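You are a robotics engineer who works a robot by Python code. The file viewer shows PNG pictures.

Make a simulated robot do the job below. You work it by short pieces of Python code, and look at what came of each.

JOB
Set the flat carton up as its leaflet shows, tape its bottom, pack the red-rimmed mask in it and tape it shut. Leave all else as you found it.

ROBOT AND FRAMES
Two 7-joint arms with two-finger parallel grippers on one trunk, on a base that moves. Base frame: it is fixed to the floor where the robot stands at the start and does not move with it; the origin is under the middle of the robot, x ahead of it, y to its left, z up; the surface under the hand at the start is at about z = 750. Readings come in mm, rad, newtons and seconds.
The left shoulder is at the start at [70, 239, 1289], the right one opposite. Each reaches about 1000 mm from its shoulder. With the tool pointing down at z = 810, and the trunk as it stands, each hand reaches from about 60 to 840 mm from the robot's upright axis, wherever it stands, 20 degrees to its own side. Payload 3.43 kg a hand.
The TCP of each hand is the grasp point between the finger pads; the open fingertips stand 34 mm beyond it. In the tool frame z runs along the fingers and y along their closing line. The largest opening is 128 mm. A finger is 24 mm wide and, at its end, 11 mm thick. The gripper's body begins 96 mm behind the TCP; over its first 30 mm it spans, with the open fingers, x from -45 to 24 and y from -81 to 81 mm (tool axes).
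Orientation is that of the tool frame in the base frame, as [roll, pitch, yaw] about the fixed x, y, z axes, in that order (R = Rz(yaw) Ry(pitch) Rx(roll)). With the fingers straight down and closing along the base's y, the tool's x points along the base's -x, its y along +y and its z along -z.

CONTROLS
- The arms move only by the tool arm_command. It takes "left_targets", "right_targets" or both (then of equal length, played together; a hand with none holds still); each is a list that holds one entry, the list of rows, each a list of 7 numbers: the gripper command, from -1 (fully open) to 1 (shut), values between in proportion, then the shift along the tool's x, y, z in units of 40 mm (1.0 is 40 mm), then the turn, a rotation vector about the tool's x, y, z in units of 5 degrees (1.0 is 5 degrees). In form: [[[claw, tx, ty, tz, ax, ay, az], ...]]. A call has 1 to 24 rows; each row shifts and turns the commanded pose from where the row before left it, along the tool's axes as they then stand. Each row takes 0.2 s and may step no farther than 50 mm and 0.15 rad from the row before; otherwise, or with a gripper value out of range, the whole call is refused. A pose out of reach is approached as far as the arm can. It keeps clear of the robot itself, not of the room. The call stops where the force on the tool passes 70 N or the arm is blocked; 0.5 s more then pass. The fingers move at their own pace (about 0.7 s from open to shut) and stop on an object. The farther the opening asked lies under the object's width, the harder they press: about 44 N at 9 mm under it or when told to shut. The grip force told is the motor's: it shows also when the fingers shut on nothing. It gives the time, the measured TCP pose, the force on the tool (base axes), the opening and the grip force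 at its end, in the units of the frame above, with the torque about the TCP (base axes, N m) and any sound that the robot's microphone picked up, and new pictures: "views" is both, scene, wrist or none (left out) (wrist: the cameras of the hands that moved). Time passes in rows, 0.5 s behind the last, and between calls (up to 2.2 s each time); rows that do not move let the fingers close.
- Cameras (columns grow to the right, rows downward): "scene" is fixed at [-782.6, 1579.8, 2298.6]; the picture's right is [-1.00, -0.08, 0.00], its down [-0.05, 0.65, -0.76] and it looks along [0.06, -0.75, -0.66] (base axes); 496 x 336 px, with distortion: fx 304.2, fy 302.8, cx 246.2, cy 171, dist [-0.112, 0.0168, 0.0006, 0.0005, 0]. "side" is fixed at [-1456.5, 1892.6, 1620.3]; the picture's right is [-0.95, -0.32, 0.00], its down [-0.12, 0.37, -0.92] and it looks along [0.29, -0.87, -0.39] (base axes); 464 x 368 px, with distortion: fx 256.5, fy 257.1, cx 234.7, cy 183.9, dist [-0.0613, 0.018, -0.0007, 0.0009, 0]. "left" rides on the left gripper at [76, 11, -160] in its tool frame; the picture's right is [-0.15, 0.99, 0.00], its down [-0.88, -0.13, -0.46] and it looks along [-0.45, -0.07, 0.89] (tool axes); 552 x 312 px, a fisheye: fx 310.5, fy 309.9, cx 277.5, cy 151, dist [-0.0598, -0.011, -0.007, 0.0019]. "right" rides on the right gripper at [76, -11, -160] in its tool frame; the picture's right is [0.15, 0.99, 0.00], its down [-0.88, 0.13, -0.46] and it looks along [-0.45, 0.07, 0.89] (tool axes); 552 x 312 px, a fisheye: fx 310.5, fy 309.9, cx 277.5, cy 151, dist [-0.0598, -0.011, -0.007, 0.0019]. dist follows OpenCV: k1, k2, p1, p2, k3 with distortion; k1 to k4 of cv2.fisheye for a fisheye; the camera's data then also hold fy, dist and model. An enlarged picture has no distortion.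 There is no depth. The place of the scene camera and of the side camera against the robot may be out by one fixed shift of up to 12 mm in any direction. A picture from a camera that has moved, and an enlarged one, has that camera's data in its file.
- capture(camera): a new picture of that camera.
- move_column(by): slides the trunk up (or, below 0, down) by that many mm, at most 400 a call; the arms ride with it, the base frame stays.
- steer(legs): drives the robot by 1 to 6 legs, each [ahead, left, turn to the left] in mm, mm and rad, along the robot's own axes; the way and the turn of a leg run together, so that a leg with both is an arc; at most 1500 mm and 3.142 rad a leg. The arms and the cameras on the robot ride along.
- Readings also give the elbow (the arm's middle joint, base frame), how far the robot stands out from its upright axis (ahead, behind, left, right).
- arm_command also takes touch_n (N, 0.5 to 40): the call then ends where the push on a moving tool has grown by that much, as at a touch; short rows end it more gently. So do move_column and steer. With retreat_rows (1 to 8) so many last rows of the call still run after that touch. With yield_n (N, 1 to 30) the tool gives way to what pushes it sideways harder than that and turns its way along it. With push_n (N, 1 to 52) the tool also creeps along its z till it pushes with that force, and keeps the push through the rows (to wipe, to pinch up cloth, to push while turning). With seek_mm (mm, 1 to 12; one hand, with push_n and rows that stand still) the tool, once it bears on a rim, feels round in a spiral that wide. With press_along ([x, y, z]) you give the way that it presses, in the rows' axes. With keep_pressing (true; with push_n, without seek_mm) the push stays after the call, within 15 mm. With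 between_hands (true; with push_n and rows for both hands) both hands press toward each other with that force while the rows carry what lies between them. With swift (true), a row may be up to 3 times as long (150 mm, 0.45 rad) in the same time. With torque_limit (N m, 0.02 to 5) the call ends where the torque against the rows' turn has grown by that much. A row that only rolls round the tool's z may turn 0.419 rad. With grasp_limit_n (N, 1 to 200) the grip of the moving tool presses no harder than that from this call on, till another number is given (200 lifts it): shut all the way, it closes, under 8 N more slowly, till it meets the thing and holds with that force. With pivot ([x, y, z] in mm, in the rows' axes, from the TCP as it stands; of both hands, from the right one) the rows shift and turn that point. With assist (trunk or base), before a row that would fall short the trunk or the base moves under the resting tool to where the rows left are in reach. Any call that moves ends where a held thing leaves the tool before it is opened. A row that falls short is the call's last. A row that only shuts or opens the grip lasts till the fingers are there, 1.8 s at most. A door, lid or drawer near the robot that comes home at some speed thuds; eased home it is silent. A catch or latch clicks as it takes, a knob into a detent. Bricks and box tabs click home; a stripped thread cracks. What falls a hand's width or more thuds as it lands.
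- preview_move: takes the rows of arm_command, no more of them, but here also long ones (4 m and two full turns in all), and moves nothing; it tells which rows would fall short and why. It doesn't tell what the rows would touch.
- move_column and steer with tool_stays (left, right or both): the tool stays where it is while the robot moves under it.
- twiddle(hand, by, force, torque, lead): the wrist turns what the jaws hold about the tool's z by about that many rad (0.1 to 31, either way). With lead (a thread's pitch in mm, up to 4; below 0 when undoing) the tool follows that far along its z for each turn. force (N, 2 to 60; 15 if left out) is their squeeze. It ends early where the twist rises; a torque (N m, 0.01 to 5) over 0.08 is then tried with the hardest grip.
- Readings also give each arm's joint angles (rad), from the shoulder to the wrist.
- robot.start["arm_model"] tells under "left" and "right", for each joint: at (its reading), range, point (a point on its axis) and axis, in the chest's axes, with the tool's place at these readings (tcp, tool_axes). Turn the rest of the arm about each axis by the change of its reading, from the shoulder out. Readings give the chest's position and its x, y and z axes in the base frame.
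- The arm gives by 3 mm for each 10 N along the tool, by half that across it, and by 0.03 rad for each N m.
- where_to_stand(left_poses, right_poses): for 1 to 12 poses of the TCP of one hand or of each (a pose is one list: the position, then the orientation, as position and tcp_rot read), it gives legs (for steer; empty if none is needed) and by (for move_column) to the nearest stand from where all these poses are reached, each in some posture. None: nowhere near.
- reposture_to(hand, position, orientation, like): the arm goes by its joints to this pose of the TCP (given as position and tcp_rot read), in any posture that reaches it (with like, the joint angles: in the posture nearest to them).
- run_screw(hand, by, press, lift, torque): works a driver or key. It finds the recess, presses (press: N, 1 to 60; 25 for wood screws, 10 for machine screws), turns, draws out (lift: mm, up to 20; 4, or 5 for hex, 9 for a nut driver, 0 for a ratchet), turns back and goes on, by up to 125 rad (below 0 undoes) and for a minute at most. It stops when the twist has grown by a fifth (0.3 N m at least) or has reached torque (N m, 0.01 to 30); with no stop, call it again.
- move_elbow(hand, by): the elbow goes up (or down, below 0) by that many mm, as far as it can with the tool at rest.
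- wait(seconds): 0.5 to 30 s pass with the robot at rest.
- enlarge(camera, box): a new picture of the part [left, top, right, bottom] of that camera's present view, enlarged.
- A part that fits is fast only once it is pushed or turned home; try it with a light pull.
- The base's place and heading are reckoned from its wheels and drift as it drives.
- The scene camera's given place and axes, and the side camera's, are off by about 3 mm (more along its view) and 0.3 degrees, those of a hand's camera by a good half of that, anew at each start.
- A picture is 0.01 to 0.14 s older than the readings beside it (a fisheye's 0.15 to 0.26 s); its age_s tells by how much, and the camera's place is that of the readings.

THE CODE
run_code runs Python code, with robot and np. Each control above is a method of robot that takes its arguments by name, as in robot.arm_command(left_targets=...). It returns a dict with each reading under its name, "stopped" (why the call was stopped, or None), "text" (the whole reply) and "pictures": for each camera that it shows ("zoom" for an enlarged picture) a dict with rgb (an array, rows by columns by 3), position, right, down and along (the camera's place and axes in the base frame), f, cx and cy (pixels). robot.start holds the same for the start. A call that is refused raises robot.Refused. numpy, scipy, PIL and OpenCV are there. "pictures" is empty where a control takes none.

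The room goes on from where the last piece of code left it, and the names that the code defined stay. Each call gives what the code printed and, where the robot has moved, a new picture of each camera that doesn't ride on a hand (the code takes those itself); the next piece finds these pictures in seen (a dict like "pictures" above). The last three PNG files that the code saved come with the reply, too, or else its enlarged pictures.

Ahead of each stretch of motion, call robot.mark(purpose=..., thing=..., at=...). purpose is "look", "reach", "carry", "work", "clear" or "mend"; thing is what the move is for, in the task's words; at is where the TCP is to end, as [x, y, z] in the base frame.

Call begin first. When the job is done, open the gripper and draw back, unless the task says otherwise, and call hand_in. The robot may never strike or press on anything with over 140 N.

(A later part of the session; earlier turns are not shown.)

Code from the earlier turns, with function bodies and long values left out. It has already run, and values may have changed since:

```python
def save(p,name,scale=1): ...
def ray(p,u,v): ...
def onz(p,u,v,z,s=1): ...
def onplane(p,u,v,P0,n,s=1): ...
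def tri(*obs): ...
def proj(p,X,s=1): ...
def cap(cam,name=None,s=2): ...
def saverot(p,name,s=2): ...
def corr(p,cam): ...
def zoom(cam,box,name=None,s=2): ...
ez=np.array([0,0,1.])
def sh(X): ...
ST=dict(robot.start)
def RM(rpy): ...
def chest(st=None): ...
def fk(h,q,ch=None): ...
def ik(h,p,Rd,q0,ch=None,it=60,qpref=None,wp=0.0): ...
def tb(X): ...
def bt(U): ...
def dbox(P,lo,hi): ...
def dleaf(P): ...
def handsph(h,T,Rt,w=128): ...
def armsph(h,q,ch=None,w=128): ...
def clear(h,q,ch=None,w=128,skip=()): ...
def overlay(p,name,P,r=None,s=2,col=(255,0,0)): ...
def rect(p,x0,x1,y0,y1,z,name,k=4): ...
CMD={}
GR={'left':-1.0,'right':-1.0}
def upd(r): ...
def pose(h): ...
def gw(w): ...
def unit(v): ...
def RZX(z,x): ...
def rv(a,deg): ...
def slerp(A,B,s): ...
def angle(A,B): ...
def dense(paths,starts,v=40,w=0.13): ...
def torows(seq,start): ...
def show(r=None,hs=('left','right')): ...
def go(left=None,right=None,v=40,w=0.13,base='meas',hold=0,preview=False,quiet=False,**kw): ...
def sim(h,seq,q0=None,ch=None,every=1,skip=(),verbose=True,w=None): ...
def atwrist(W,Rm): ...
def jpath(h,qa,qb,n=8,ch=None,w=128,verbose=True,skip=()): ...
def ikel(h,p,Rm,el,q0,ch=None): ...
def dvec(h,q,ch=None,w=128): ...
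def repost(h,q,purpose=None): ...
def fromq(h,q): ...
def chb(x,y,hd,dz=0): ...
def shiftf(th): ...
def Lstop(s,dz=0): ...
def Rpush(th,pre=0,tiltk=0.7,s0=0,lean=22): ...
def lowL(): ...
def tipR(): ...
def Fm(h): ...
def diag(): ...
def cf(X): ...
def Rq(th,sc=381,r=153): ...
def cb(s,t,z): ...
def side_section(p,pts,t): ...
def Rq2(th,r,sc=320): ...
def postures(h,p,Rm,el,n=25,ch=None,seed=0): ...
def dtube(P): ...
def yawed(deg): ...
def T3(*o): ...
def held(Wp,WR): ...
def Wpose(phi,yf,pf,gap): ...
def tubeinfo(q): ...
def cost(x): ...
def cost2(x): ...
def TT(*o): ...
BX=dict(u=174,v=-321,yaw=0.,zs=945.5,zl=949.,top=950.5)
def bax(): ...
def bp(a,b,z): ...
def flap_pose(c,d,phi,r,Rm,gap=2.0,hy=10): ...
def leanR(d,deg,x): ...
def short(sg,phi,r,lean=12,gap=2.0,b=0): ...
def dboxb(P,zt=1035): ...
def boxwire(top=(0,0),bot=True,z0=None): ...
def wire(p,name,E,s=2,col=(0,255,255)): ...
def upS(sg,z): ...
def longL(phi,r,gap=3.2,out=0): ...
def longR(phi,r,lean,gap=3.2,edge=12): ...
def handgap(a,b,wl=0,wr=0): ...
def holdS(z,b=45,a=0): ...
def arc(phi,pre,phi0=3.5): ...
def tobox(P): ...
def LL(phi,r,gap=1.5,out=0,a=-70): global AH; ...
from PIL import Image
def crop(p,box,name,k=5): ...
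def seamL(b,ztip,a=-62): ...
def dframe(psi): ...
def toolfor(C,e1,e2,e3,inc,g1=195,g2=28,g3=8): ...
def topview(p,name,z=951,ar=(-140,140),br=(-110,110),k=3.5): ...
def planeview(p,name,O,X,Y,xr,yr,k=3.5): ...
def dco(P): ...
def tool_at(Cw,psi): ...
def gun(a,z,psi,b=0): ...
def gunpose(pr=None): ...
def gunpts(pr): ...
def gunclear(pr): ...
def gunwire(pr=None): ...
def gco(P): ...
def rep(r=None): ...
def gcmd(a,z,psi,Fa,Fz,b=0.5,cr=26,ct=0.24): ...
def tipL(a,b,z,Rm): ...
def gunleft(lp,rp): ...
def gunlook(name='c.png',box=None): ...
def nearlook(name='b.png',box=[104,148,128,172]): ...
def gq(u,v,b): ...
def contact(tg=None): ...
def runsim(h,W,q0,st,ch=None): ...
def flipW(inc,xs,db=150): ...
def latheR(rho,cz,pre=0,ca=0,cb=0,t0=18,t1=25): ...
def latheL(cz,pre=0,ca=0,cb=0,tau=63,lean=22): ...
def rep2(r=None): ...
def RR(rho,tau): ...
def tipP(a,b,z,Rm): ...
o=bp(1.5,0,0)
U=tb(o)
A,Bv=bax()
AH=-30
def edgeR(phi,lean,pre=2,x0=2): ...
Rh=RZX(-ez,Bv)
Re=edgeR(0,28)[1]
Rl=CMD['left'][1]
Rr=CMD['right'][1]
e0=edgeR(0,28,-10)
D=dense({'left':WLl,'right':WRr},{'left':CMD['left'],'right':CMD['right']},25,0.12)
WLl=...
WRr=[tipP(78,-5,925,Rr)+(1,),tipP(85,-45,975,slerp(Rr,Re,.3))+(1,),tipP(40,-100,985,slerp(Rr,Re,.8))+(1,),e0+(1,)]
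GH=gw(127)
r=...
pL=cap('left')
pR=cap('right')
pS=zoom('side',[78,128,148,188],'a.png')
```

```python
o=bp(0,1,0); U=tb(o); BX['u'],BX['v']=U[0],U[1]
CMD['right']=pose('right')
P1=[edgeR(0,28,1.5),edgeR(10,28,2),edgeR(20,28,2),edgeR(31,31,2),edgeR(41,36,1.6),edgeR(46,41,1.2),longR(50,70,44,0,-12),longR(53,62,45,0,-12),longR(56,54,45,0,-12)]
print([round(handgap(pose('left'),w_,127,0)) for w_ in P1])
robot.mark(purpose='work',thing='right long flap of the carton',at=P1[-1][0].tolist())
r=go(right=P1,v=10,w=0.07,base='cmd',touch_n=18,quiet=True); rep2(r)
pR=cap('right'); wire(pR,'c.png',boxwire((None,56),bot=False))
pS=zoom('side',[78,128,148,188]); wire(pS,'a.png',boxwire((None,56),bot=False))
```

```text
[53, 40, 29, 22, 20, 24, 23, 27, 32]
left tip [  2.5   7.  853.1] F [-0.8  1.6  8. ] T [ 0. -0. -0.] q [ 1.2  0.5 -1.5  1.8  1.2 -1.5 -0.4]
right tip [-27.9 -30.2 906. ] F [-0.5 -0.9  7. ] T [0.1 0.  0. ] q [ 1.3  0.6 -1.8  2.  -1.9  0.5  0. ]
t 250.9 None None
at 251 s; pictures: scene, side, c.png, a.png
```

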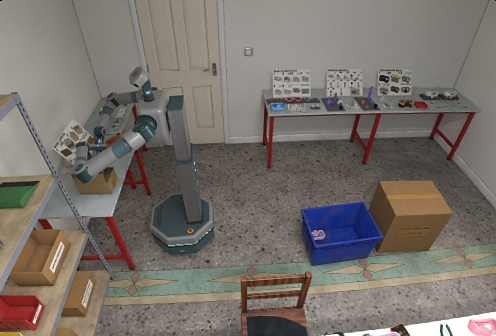

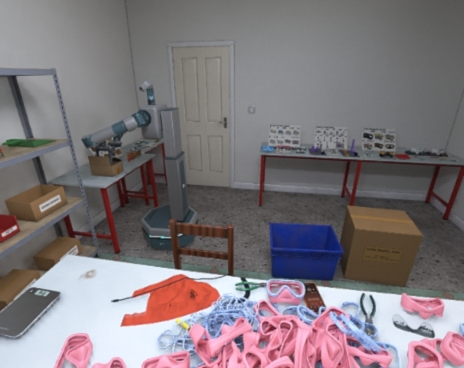

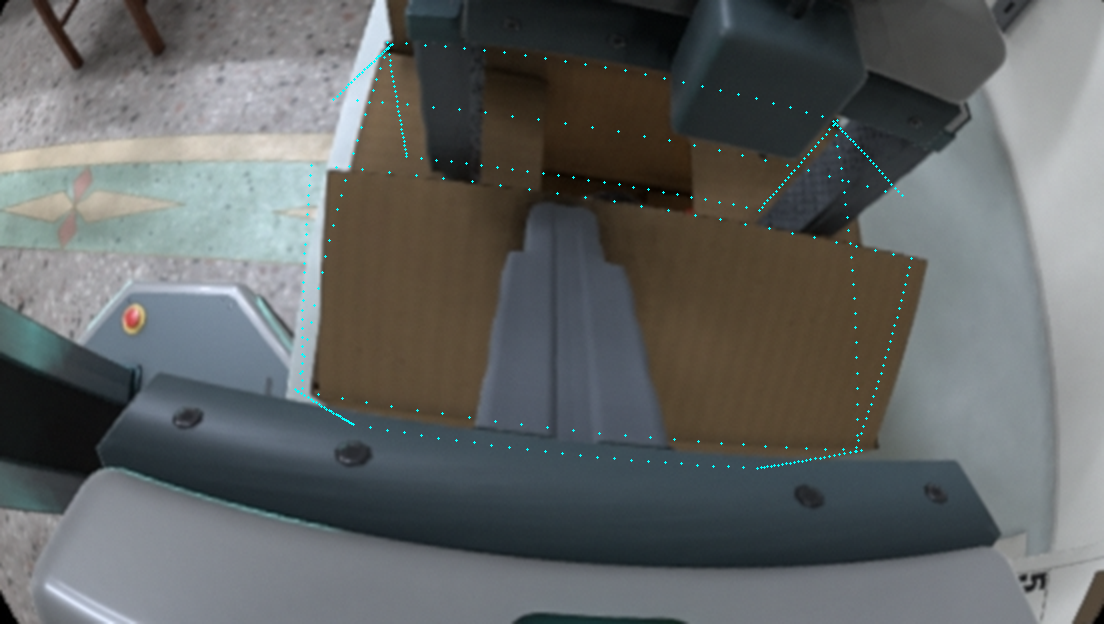

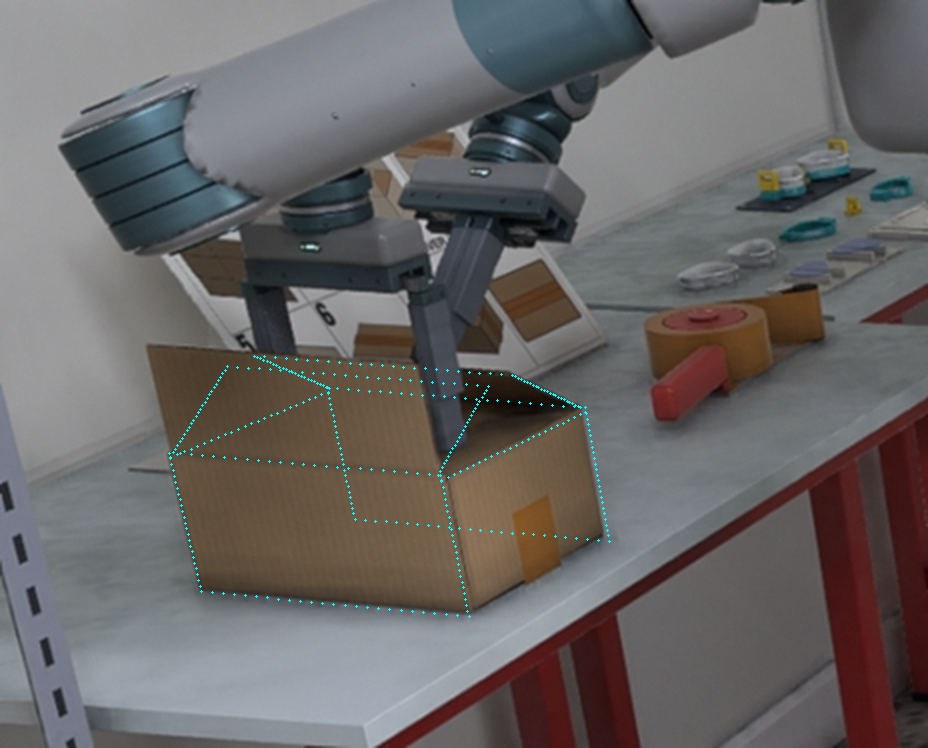

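```python
o=bp(2.5,0,0); U=tb(o); BX['u'],BX['v']=U[0],U[1]; AH=-32.5
dz=BX['zl']-949.5; AL=12
pl,Rl=CMD['left']; gl=GR['left']
c0=LL(0,74,10,10,AL)
PL=[(bp(0,13,1005+dz),Rl,gl),(bp(2,25,1060+dz),slerp(Rl,c0[1],.2),-0.2),(bp(6,62,1092+dz),slerp(Rl,c0[1],.6),0.7),(bp(10,106,1088+dz),c0[1],1),(c0[0],c0[1],1)]
PF=[LL(0,74,1.5,10,AL),LL(12,74,1.5,9,AL),LL(28,75,1.5,6,AL),LL(44,77,1.5,3,AL),LL(58,82,1.5,0,AL),LL(70,90,1.5,0,AL),LL(80,97,1.5,0,AL),LL(85,98.5,1.5,0,AL)]
PR=[longR(57,54,45,0,-12),longR(66,54,45,0,-12),longR(75,54,45,0,-12),longR(81,54,45,0,-12),longR(85,54,45,0,-12)]
ql=runsim('left',PL+[w_+(1,) for w_ in PF],ST['left_joint angles'],pose('left'))
print([round(handgap(a_[:2],b_,(1-a_[2])*64,0)) for a_,b_ in zip(PL,PR)],[round(handgap(w_,longR(90,54,45,0,-12),0,0)) for w_ in PF])
```

```text
[454.  69. 921.] err 0 elb [ 275.  355. 1170.] wr [ 454.   69. 1157.] [1.23, 0.5, -1.49, 1.81, 1.26, -1.56, -0.38] [('post', (75, 10)), ('board', (75, 10))]
   [455.  81. 976.] err 0 elb [ 267.  376. 1198.] wr [ 442.   88. 1211.] [1.29, 0.56, -1.43, 1.9, 1.31, -1.58, -0.36] [('post', (72, 11)), ('post2', (72, 11))]
   [ 456.  118. 1008.] err 0 elb [ 230.  419. 1211.] wr [ 417.  139. 1240.] [1.3, 0.69, -1.38, 2.0, 1.29, -1.52, -0.39] [('post', (82, 13)), ('post2', (82, 13))]
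   [ 456.  162. 1004.] err 0 elb [ 179.  458. 1207.] wr [ 392.  196. 1228.] [1.25, 0.83, -1.35, 2.05, 1.22, -1.38, -0.47] [('post', (89, 83)), ('board', (89, 83))]
   [456. 170. 972.] err 0 elb [ 170.  459. 1192.] wr [ 392.  204. 1196.] [1.2, 0.84, -1.37, 2.03, 1.18, -1.33, -0.49] [('post', (81, 83)), ('board', (81, 83))]
   [457. 162. 972.] err 0 elb [ 176.  455. 1191.] wr [ 393.  195. 1196.] [1.2, 0.83, -1.37, 2.03, 1.17, -1.34, -0.47] [('post', (89, 83)), ('board', (89, 83))]
   [458. 146. 971.] err 0 elb [ 190.  445. 1188.] wr [ 394.  176. 1196.] [1.21, 0.79, -1.38, 2.04, 1.14, -1.36, -0.43] [('post', (94, 15)), ('post2', (94, 15))]
   [460. 124. 966.] err 0 elb [ 213.  425. 1184.] wr [ 397.  142. 1192.] [1.22, 0.72, -1.41, 2.04, 1.1, -1.43, -0.37] [('post', (95, 14)), ('post2', (95, 14))]
   [462. 104. 956.] err 0 elb [ 234.  404. 1178.] wr [ 400.  110. 1184.] [1.22, 0.65, -1.44, 2.02, 1.05, -1.48, -0.32] [('post', (94, 12)), ('board', (94, 12))]
   [464.  86. 945.] err 0 elb [ 252.  383. 1172.] wr [ 403.   80. 1173.] [1.22, 0.58, -1.47, 2.0, 1.01, -1.53, -0.28] [('post', (90, 11)), ('board', (90, 11))]
   [465.  71. 932.] err 0 elb [ 259.  370. 1163.] wr [ 404.   65. 1160.] [1.2, 0.54, -1.49, 1.98, 0.99, -1.53, -0.26] [('post', (90, 10)), ('board', (90, 10))]
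   [466.  59. 919.] err 0 elb [ 263.  360. 1154.] wr [ 405.   54. 1146.] [1.18, 0.52, -1.5, 1.96, 0.96, -1.52, -0.25] [('post', (89, 10)), ('board', (89, 10))]
   [467.  57. 910.] err 0 elb [ 263.  358. 1149.] wr [ 406.   51. 1138.] [1.17, 0.51, -1.51, 1.95, 0.95, -1.51, -0.25] [('post', (90, 10)), ('board', (90, 10))]
[38, 50, 104, 140, 133] [127, 114, 95, 75, 58, 42, 32, 29]
at 251 s; pictures: none, as the robot has not moved
```

```python
robot.mark(purpose='reach',thing='left long flap of the carton',at=c0[0].tolist())
r=go(left=PL,right=PR,v=[22,30,30,25,18],base='cmd',quiet=True); rep2(r)
robot.mark(purpose='work',thing='right long flap of the carton',at=longR(90,54,45,0,-12)[0].tolist())
r=go(right=[longR(88,54,45,0,-12),longR(90,54,45,-5.5,-12)],left=[None,LL(0,74,4,10,AL)],v=4,base='cmd',quiet=True); rep2(r)
p,Rm=pose('right'); print('edge',tobox(p+Rm@[-12,0,34]))
pL=cap('left'); wire(pL,'c.png',boxwire((None,0),bot=False)[4:])
pR=cap('right'); wire(pR,'b.png',boxwire((None,90),bot=False)[4:])
ps=zoom('side',[78,128,148,188]); wire(ps,'a.png',boxwire((None,0),bot=False))
```

```text
left tip [ 19.5 106.5 939.2] F [ 0.2 -0.8  0.4] T [-0. -0.  0.] q [ 1.2  0.8 -1.4  2.   1.2 -1.3 -0.5]
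right tip [-30.7 -19.2 880.8] F [ 0.3 -0.2  4.8] T [0.1 0.  0. ] q [ 1.2  0.6 -1.8  1.9 -2.   0.5 -0. ]
t 253.8 None None
left tip [ 19.2  99.  938.5] F [0.9 1.1 0.2] T [ 0.  0. -0.] q [ 1.2  0.8 -1.4  2.   1.2 -1.3 -0.5]
right tip [-30.3 -18.7 873.1] F [-0.7 -0.7 10.5] T [ 0.2  0.  -0.1] q [ 1.2  0.6 -1.8  1.9 -2.   0.5 -0. ]
t 255.0 None None
edge [-30.3 -27.1 864.5]
at 255 s; pictures: scene, side, c.png, b.png, a.png
```

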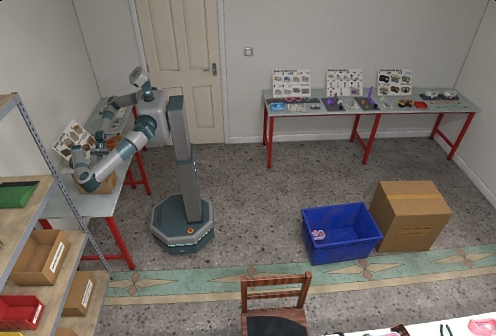

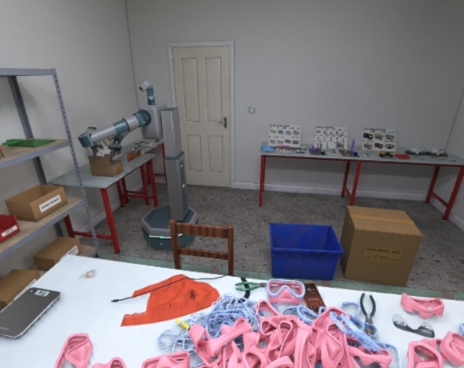

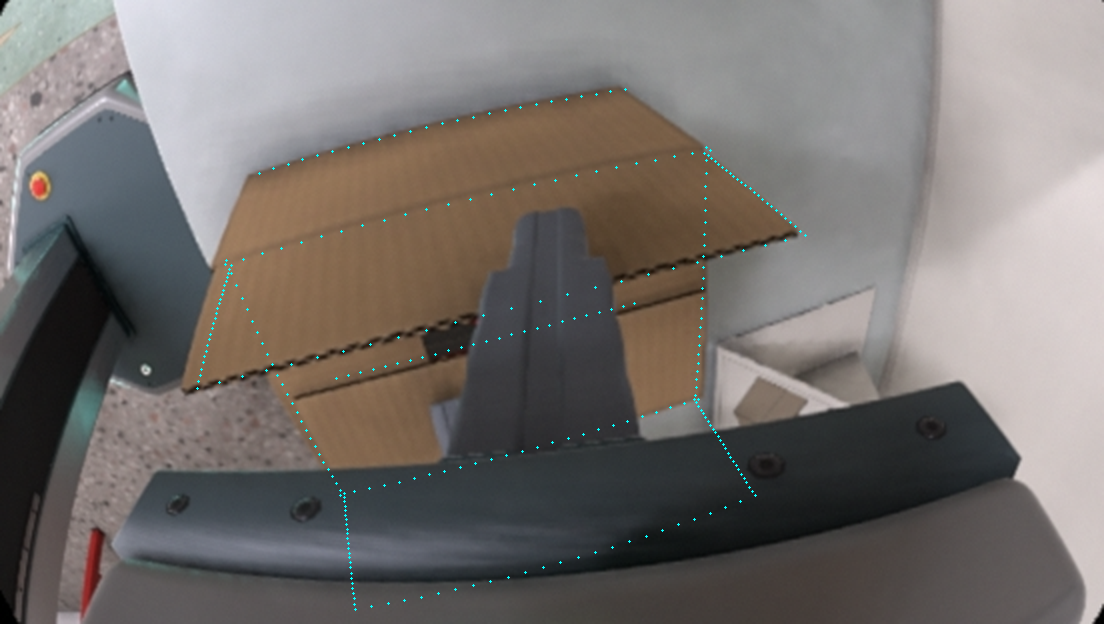

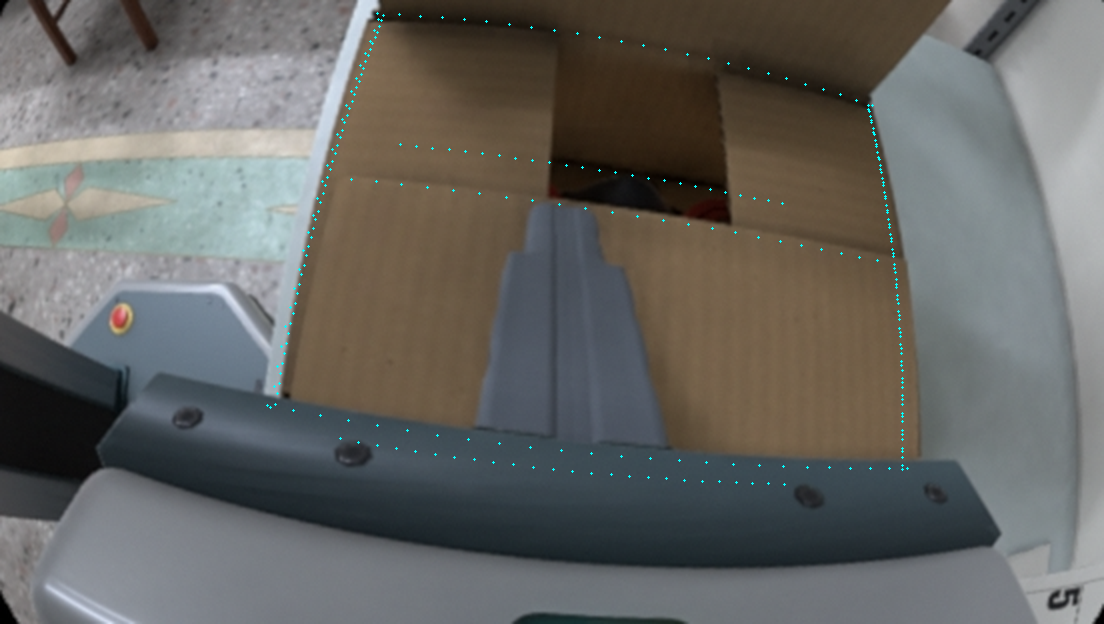

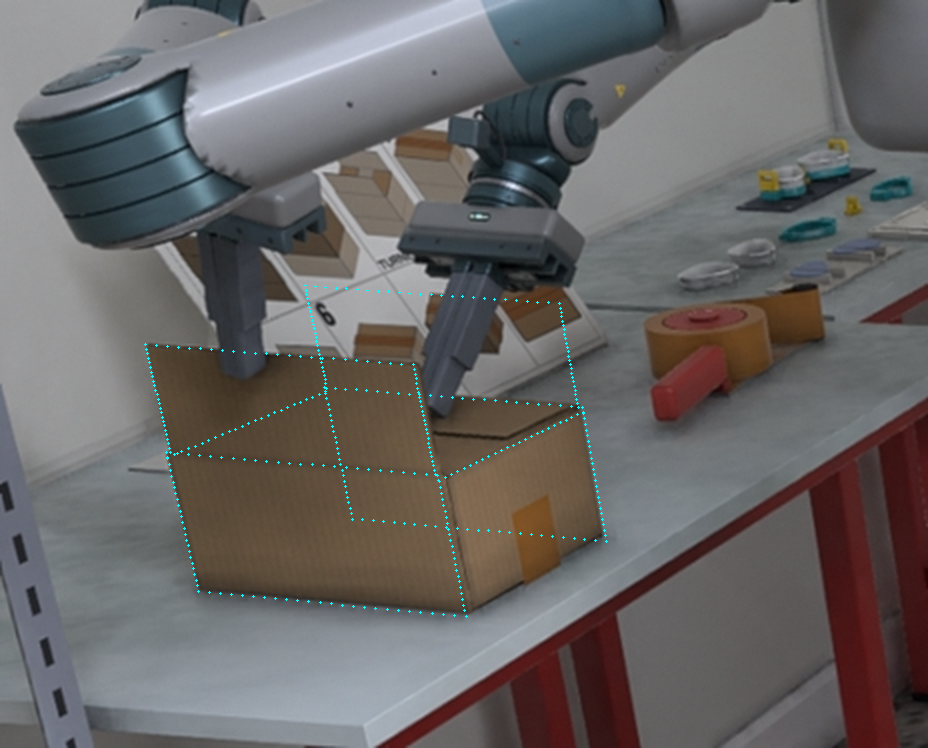

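```python
robot.mark(purpose='work',thing='left long flap of the carton',at=LL(90,98,0,0,AL)[0].tolist())
r=go(left=PF,v=12,base='cmd',touch_n=12,quiet=True); rep2(r)
pL=cap('left'); pR=cap('right'); topview(pL,'a.png',z=878); topview(pR,'b.png',z=866)
ps=zoom('side',[78,128,148,188]); wire(ps,'c.png',boxwire((None,85),bot=False))
```

```text
left tip [ 20.6   2.1 887.5] F [-0.2  3.   3. ] T [ 0.1 -0.   0. ] q [ 1.2  0.5 -1.5  2.   0.9 -1.6 -0.2]
right tip [-30.3 -20.  873. ] F [-0.4 -2.   3. ] T [-0.  0. -0.] q [ 1.2  0.6 -1.8  1.9 -2.   0.5 -0. ]
t 260.9 stopped in row 14 (left hand): the force on the tool changed by as much as was asked; the commanded pose now lies on the row's line, as far along as the tool got None
at 261 s; pictures: scene, side, a.png, b.png, c.png
```

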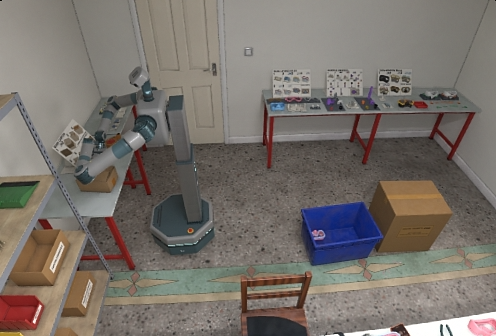

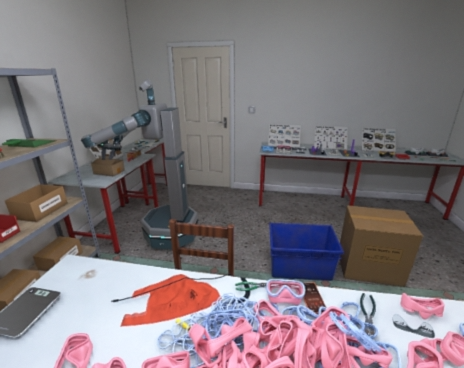

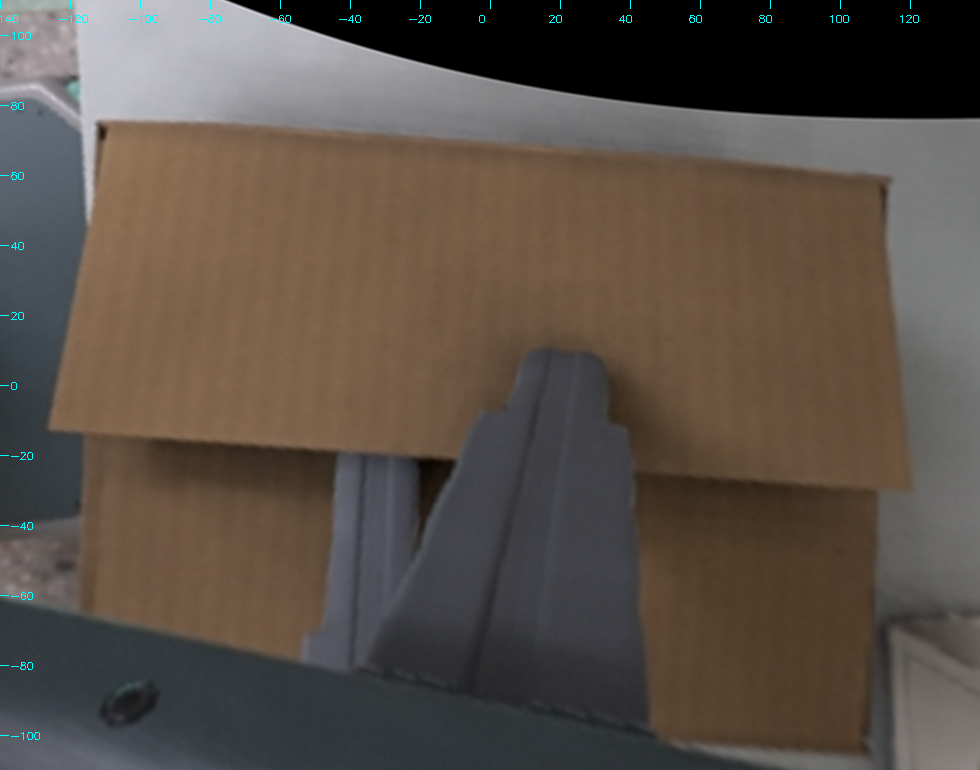

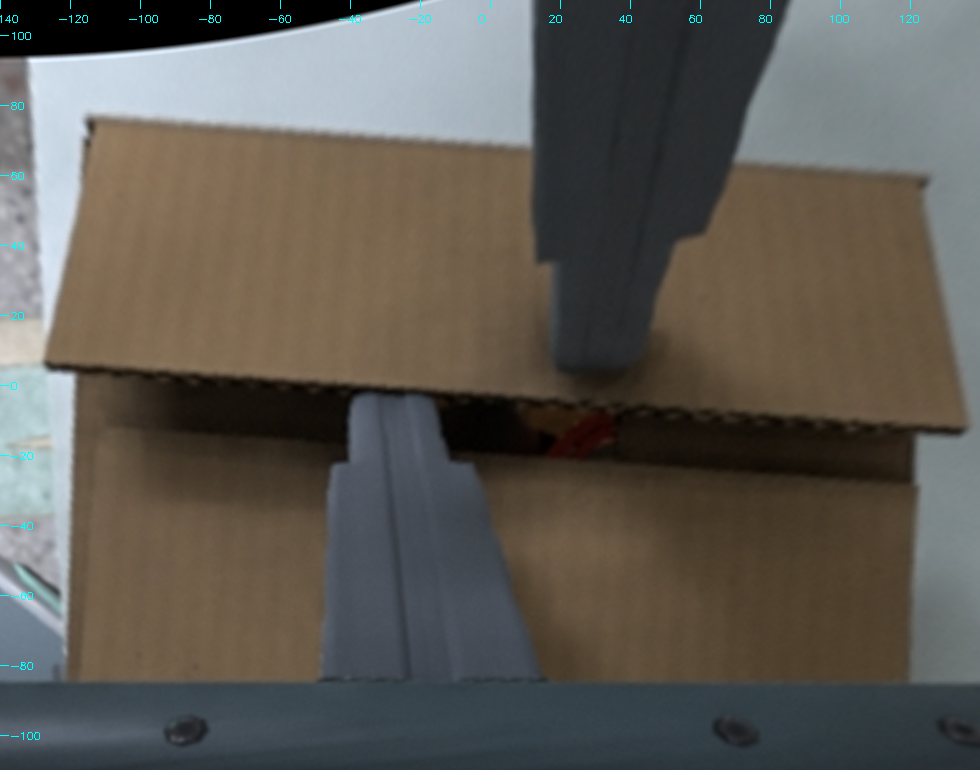

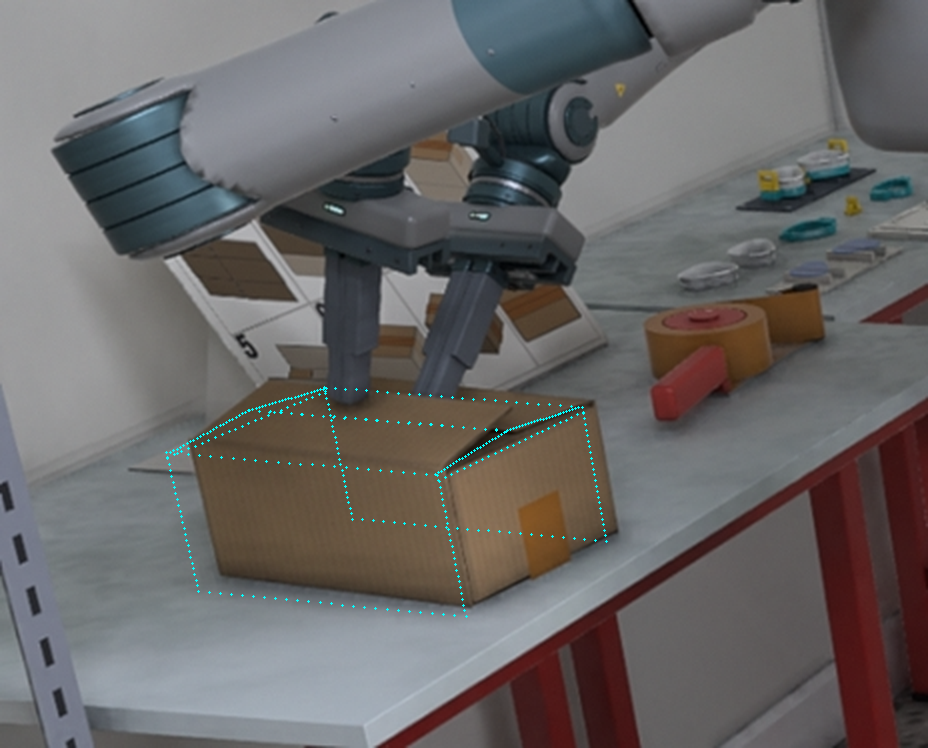

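```python
o=bp(0.5,-21,0); U=tb(o); BX['u'],BX['v']=U[0],U[1]; BX['yaw']-=4.0; A,Bv=bax(); print(BX)
for h in('left','right'):
    p,Rm=pose(h); print(h,tobox(p+34*Rm[:,2]))
CMD['left']=(pose('left')[0]-[0,0,1],pose('left')[1]); CMD['right']=(pose('right')[0]-[0,0,1],pose('right')[1])
Rc=leanR(A,15,Bv); ALt=19
def edgeL(phi,pre=0):
    p=np.radians(phi); return tipL(ALt,86-85.5*np.sin(p),BX['zl']+85.5*np.cos(p)+1.2-pre,Rc)
AH=-31
WLl=[tipL(ALt,29,900,Rc),tipL(ALt,36,914,Rc),tipL(ALt,34,924,Rc),edgeL(44)]
WRr=[None,longR(90,66,45,-2.5,-12),longR(90,50,45,-2.5,-12),longR(90,49,45,-6,-12)]
print(tobox(WRr[1][0]+34*WRr[1][1][:,2]))
robot.mark(purpose='mend',thing='left long flap of the carton',at=edgeL(44)[0].tolist())
r=go(left=WLl,right=WRr,v=9,base='cmd',quiet=True); rep2(r)
pL=cap('left'); pR=cap('right'); topview(pL,'a.png',z=927); topview(pR,'b.png',z=866)
ps=zoom('side',[78,128,148,188]); wire(ps,'c.png',boxwire((None,44),bot=False))
```

```text
{'u': np.float64(170.5097823221447), 'v': np.float64(-315.6802625422261), 'yaw': -7.25, 'zs': 861.5, 'zl': 865.3, 'top': 866.5}
left [ 18.5  24.5 887.5]
right [-30.8  -1.1 873. ]
[-31.  -11.5 871.3]
left tip [ 19.5  26.5 929.2] F [-1.6  0.6  0.4] T [0. 0. 0.] q [ 1.2  0.5 -1.5  2.   1.1 -1.6 -0.3]
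right tip [-29.8 -28.2 872.5] F [ 0.   0.2 11.1] T [ 0.2  0.  -0. ] q [ 1.2  0.6 -1.8  2.  -2.1  0.5  0.1]
t 263.2 None None
at 263 s; pictures: scene, side, a.png, b.png, c.png
```

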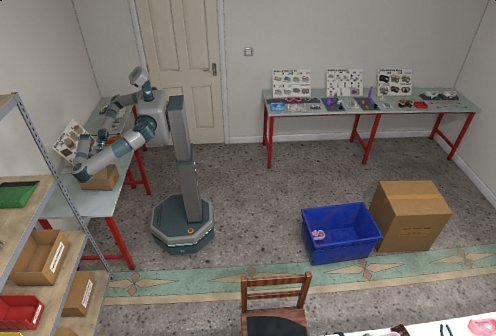

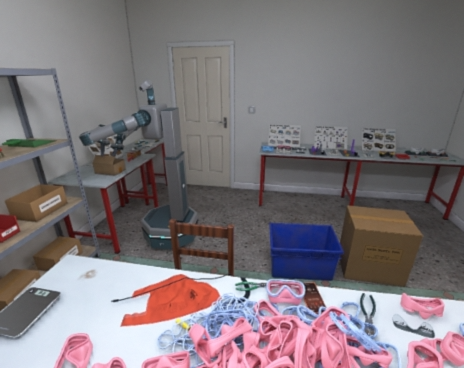

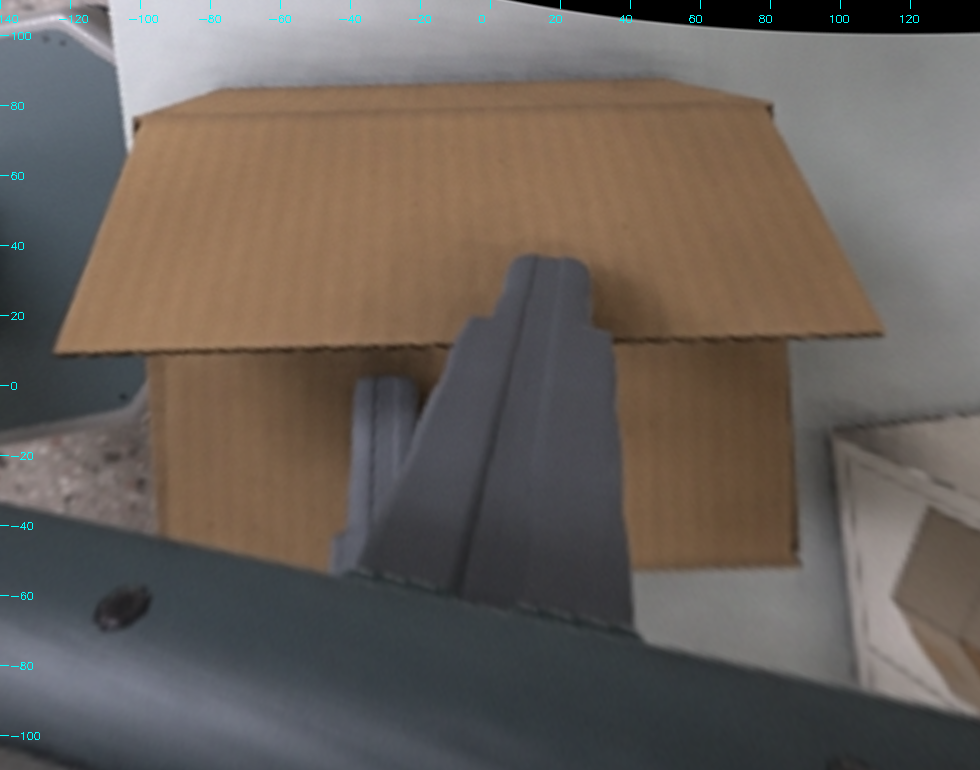

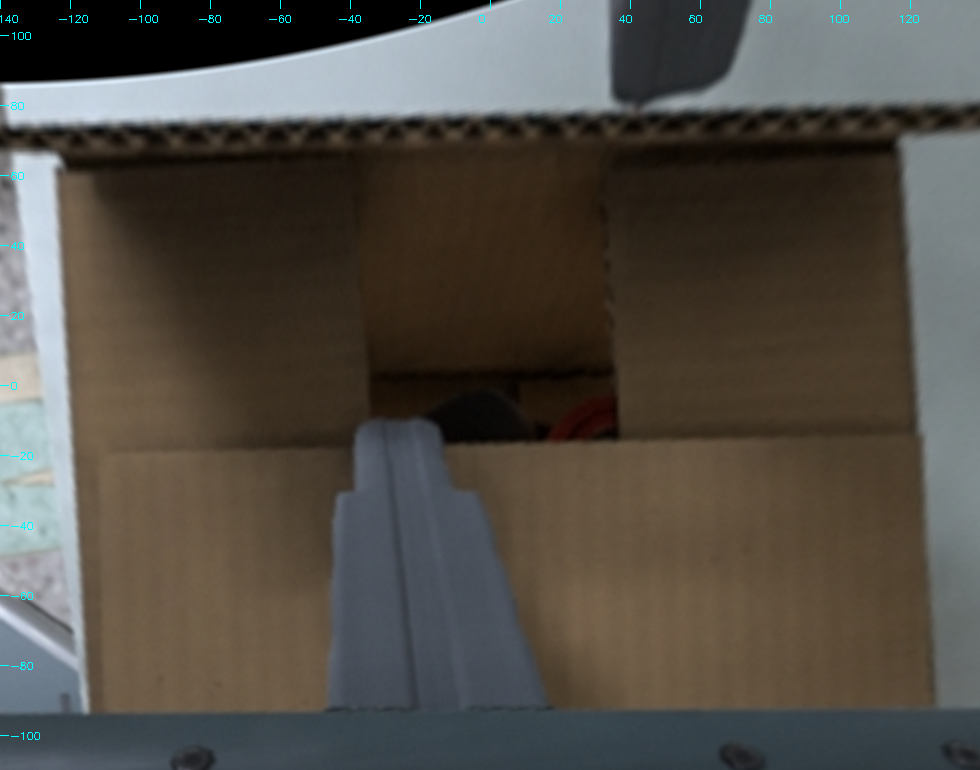

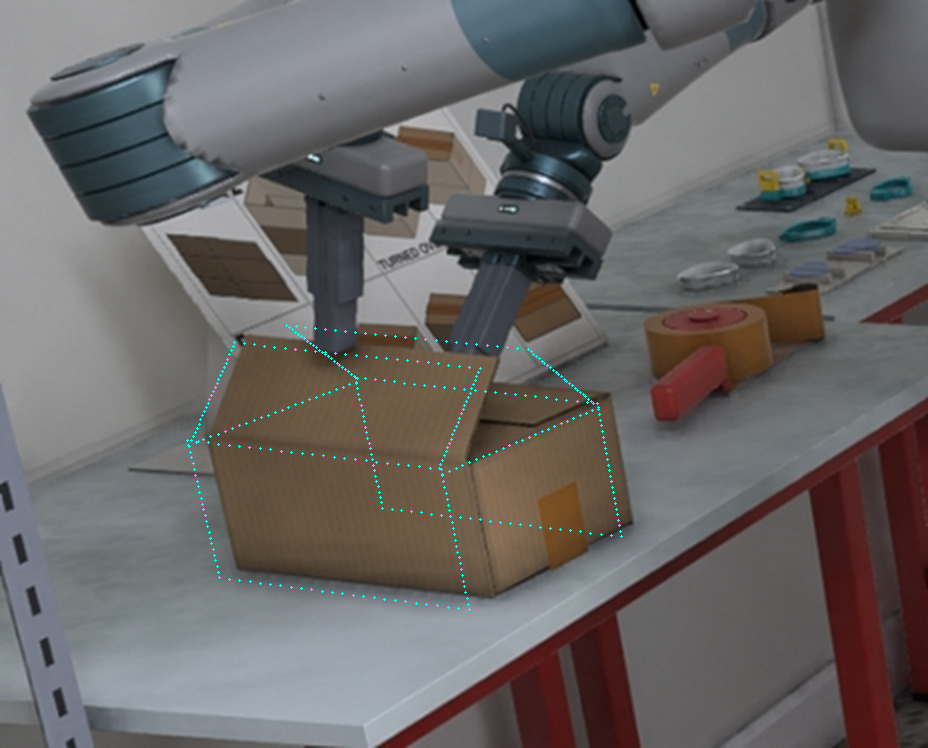

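```python
pr_,Rr=CMD['right']; piv=pr_+Rr@np.array([-9,0,31])
o=bp(-1,-16.3,0); U=tb(o); BX['u'],BX['v']=U[0],U[1]; BX['yaw']+=1.2; A,Bv=bax(); print(BX)
Rc=leanR(A,15,Bv)
Rr2=rv(A,12)@Rr; print(Rr2[:,2])
wr=(piv-Rr2@np.array([-9,0,31]),Rr2)
q=runsim('right',[wr+(1,)],ST['right_joint angles'],pose('right'))
CMD['left']=pose('left'); p,Rm=pose('left'); print(tobox(p+34*Rm[:,2]))
r=go(left=[tipL(ALt,40,934,Rc),tipL(ALt,30.5,934.5,Rc)],right=[(piv-slerp(Rr,Rr2,.5)@np.array([-9,0,31]),slerp(Rr,Rr2,.5)),wr],v=8,w=0.06,base='cmd',quiet=True); rep2(r)
pL=cap('left'); pR=cap('right'); topview(pL,'a.png',z=931); topview(pR,'b.png',z=866)
ps=zoom('side',[78,128,148,188]); wire(ps,'c.png',boxwire((None,41),bot=False))
```

```text
{'u': np.float64(167.4607341755509), 'v': np.float64(-331.7237442528696), 'yaw': -6.05, 'zs': 861.5, 'zl': 865.3, 'top': 866.5}
[-0.   0.8 -0.5]
   [428. -24. 888.] err 0 elb [ 404. -534. 1143.] wr [ 433. -222. 1017.] [1.14, 0.68, -1.81, 1.91, -1.99, 0.24, -0.1] [('table', (112, 52)), ('leaf', (222, 78))]
[ 21.4  42.3 929.2]
left tip [ 18.2  29.6 937.6] F [ 0.5 -0.4  0.6] T [0. 0. 0.] q [ 1.2  0.5 -1.4  2.   1.  -1.6 -0.3]
right tip [-29.9 -12.6 873.4] F [-0.6  0.2  9.4] T [ 0.2 -0.   0. ] q [ 1.1  0.7 -1.8  1.9 -2.   0.2 -0.1]
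t 264.6 None None
at 265 s; pictures: scene, side, a.png, b.png, c.png
```

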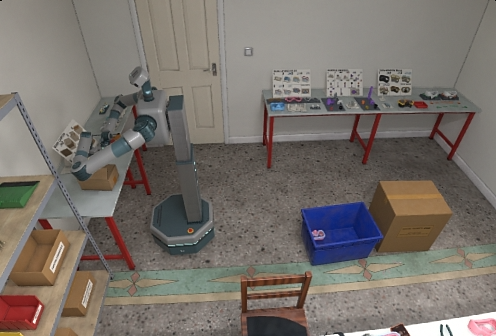

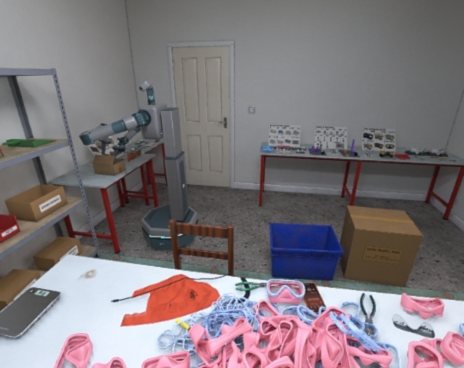

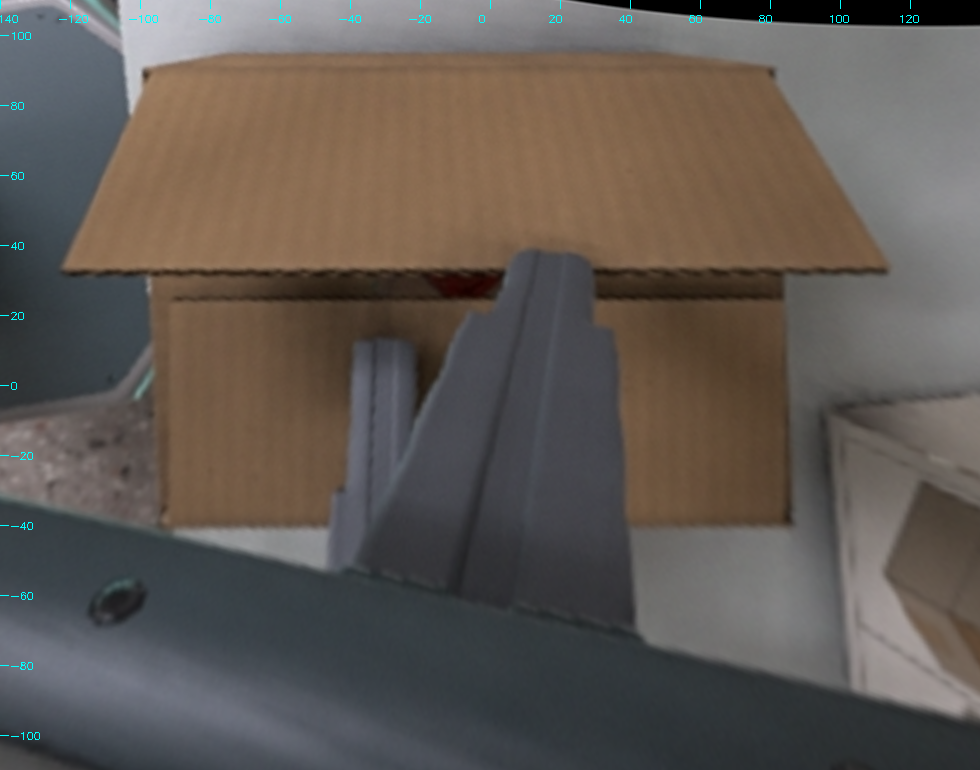

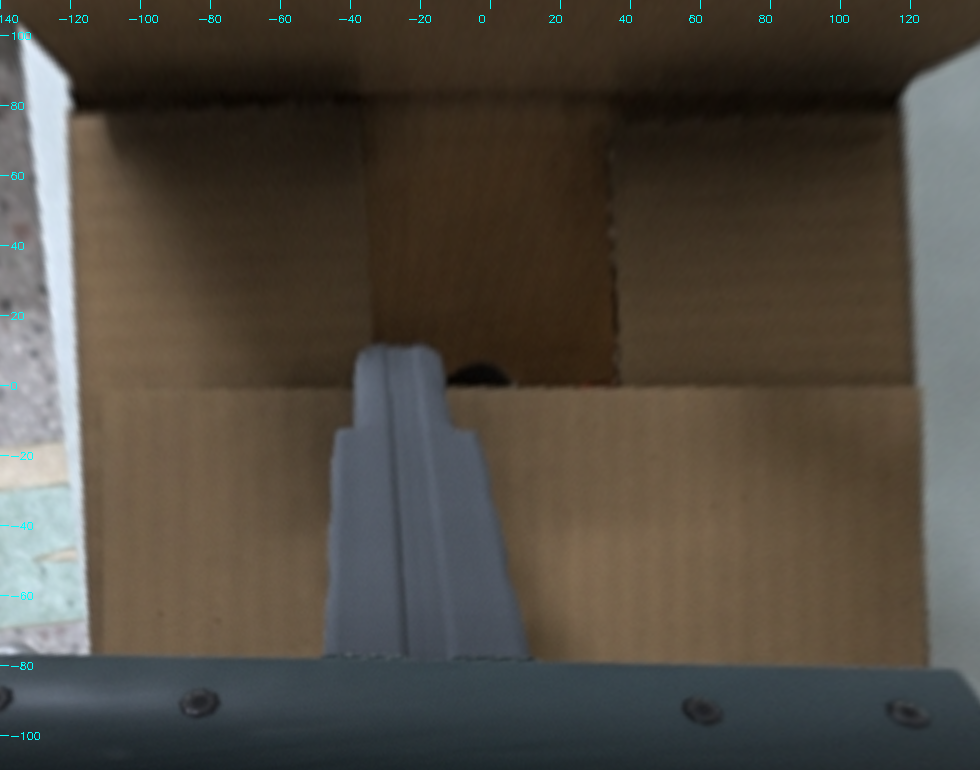

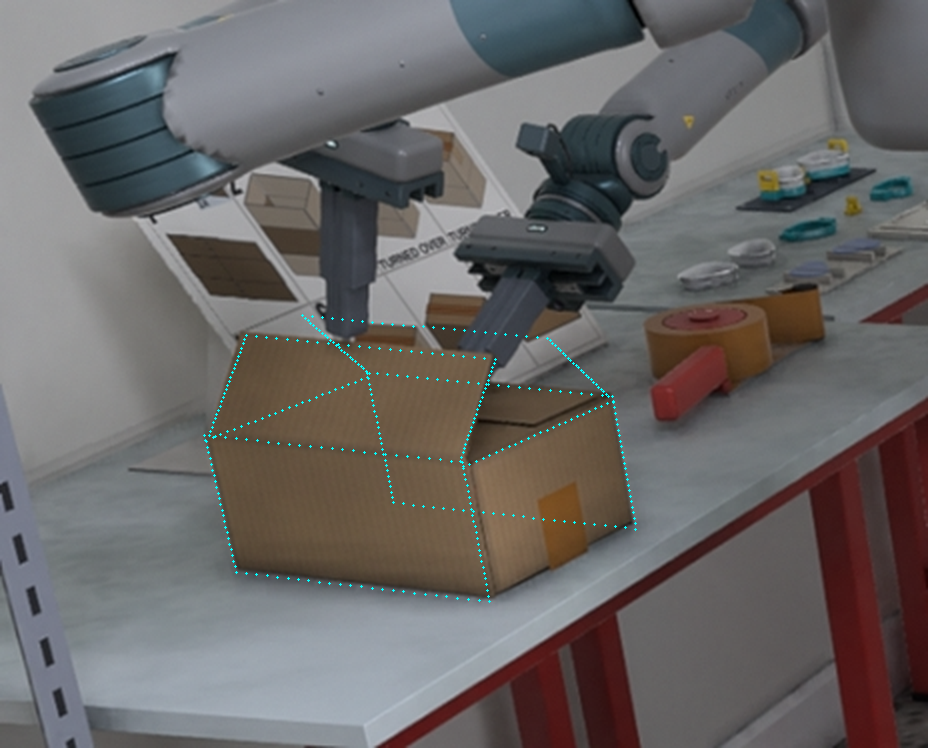

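```python
CMD['left']=pose('left')
def edgeL(phi,pre=0,db=1):
    p=np.radians(phi); return tipL(ALt,86+db-85.5*np.sin(p),BX['zl']+85.5*np.cos(p)+1.2-pre,Rc)
robot.mark(purpose='work',thing='left long flap of the carton',at=edgeL(90,5)[0].tolist())
r=go(left=[edgeL(39,0.5),edgeL(49,1),edgeL(59,1),edgeL(69,1),edgeL(79,1),edgeL(87,1.5)],v=9,base='cmd',quiet=True); rep2(r)
pL=cap('left'); pR=cap('right'); topview(pL,'a.png',z=868); topview(pR,'b.png',z=866)
```

```text
left tip [ 17.6  -0.8 874.2] F [ 0.1 -3.9  3.9] T [-0.1  0.   0. ] q [ 1.2  0.4 -1.5  1.9  0.9 -1.5 -0.2]
right tip [-28.9 -13.5 874.8] F [-0.9 -0.4  9.4] T [ 0.2  0.  -0. ] q [ 1.1  0.7 -1.8  1.9 -2.   0.2 -0.1]
t 267.2 None None
at 267 s; pictures: scene, side, a.png, b.png
```

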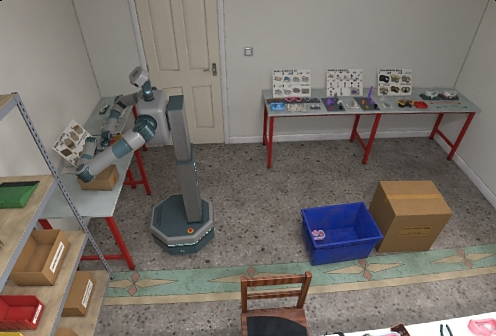

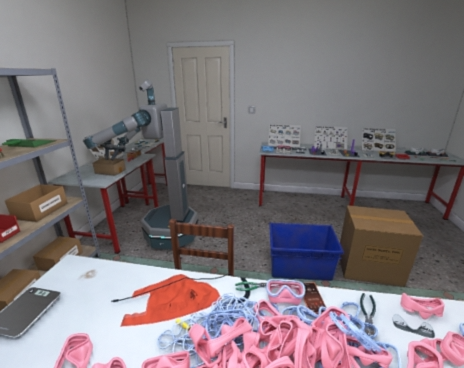

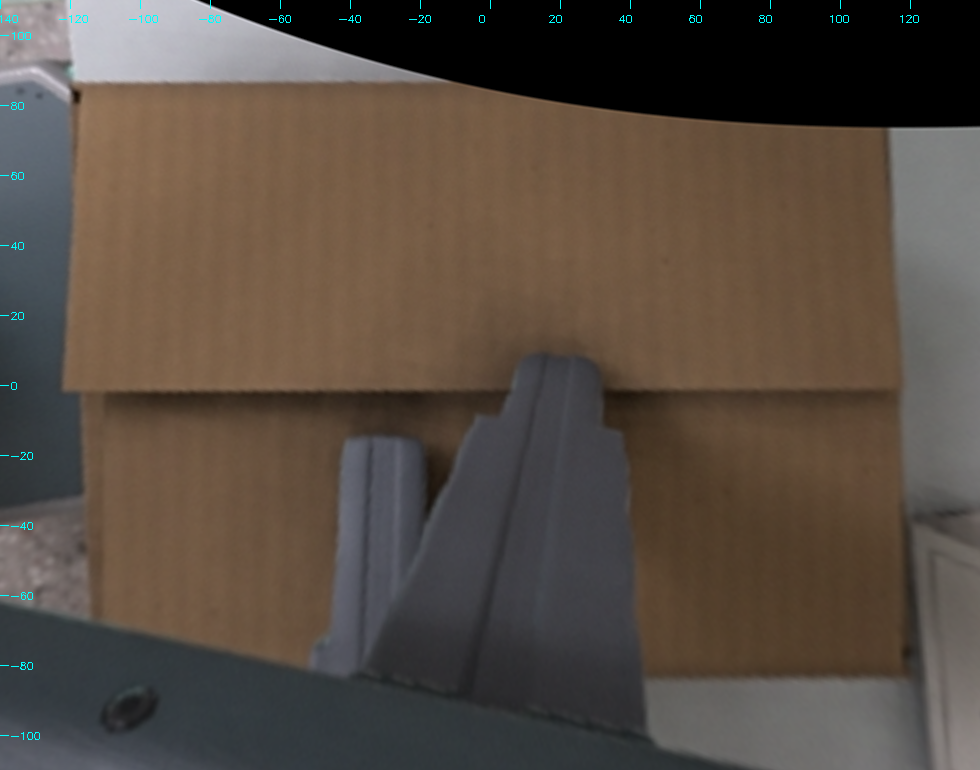

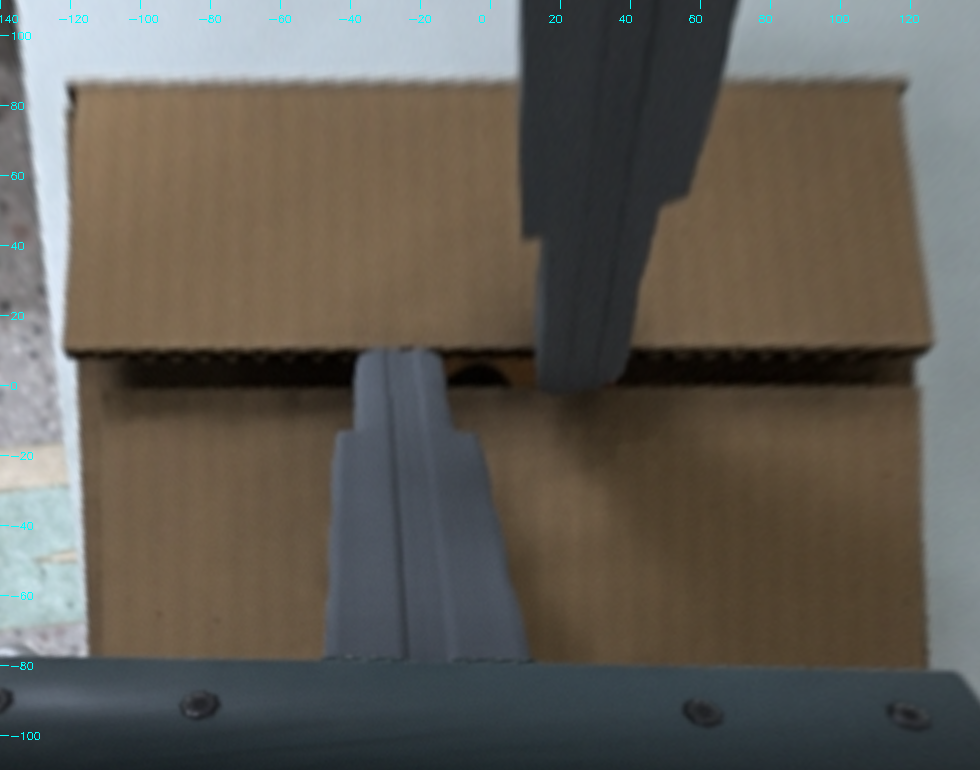

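```python
import inspect
np.set_printoptions(precision=3,suppress=True)
rep2()
zoom('side',[78,128,148,188],'a.png',1)
pl=cap('left'); prr=cap('right')
Image.fromarray(np.vstack([pl['rgb'],prr['rgb']])).resize((1104,1248),Image.LANCZOS).save('b.png')
zoom('scene',[62,135,132,205],'c.png',1)
print(GR, CMD)
```

```text
left tip [ 17.6  -0.8 874.2] F [ 0.1 -3.9  3.9] T [-0.1   0.01  0.  ] q [ 1.16  0.44 -1.51  1.95  0.92 -1.52 -0.24]
right tip [-28.9 -13.5 874.8] F [-0.9 -0.4  9.4] T [ 0.18  0.03 -0.01] q [ 1.15  0.68 -1.82  1.93 -2.01  0.22 -0.08]
{'left': 1.0, 'right': 1.0} {'left': (array([467.512,  20.528, 904.387]), array([[-0.042,  0.965,  0.259],
       [ 0.999,  0.04 ,  0.011],
       [ 0.   ,  0.259, -0.966]])), 'right': (array([428.386, -23.928, 887.975]), array([[-0.008,  1.   , -0.02 ],
       [ 0.545,  0.021,  0.838],
       [ 0.839, -0.004, -0.545]]))}
at 267 s; pictures: a.png, b.png, c.png
```

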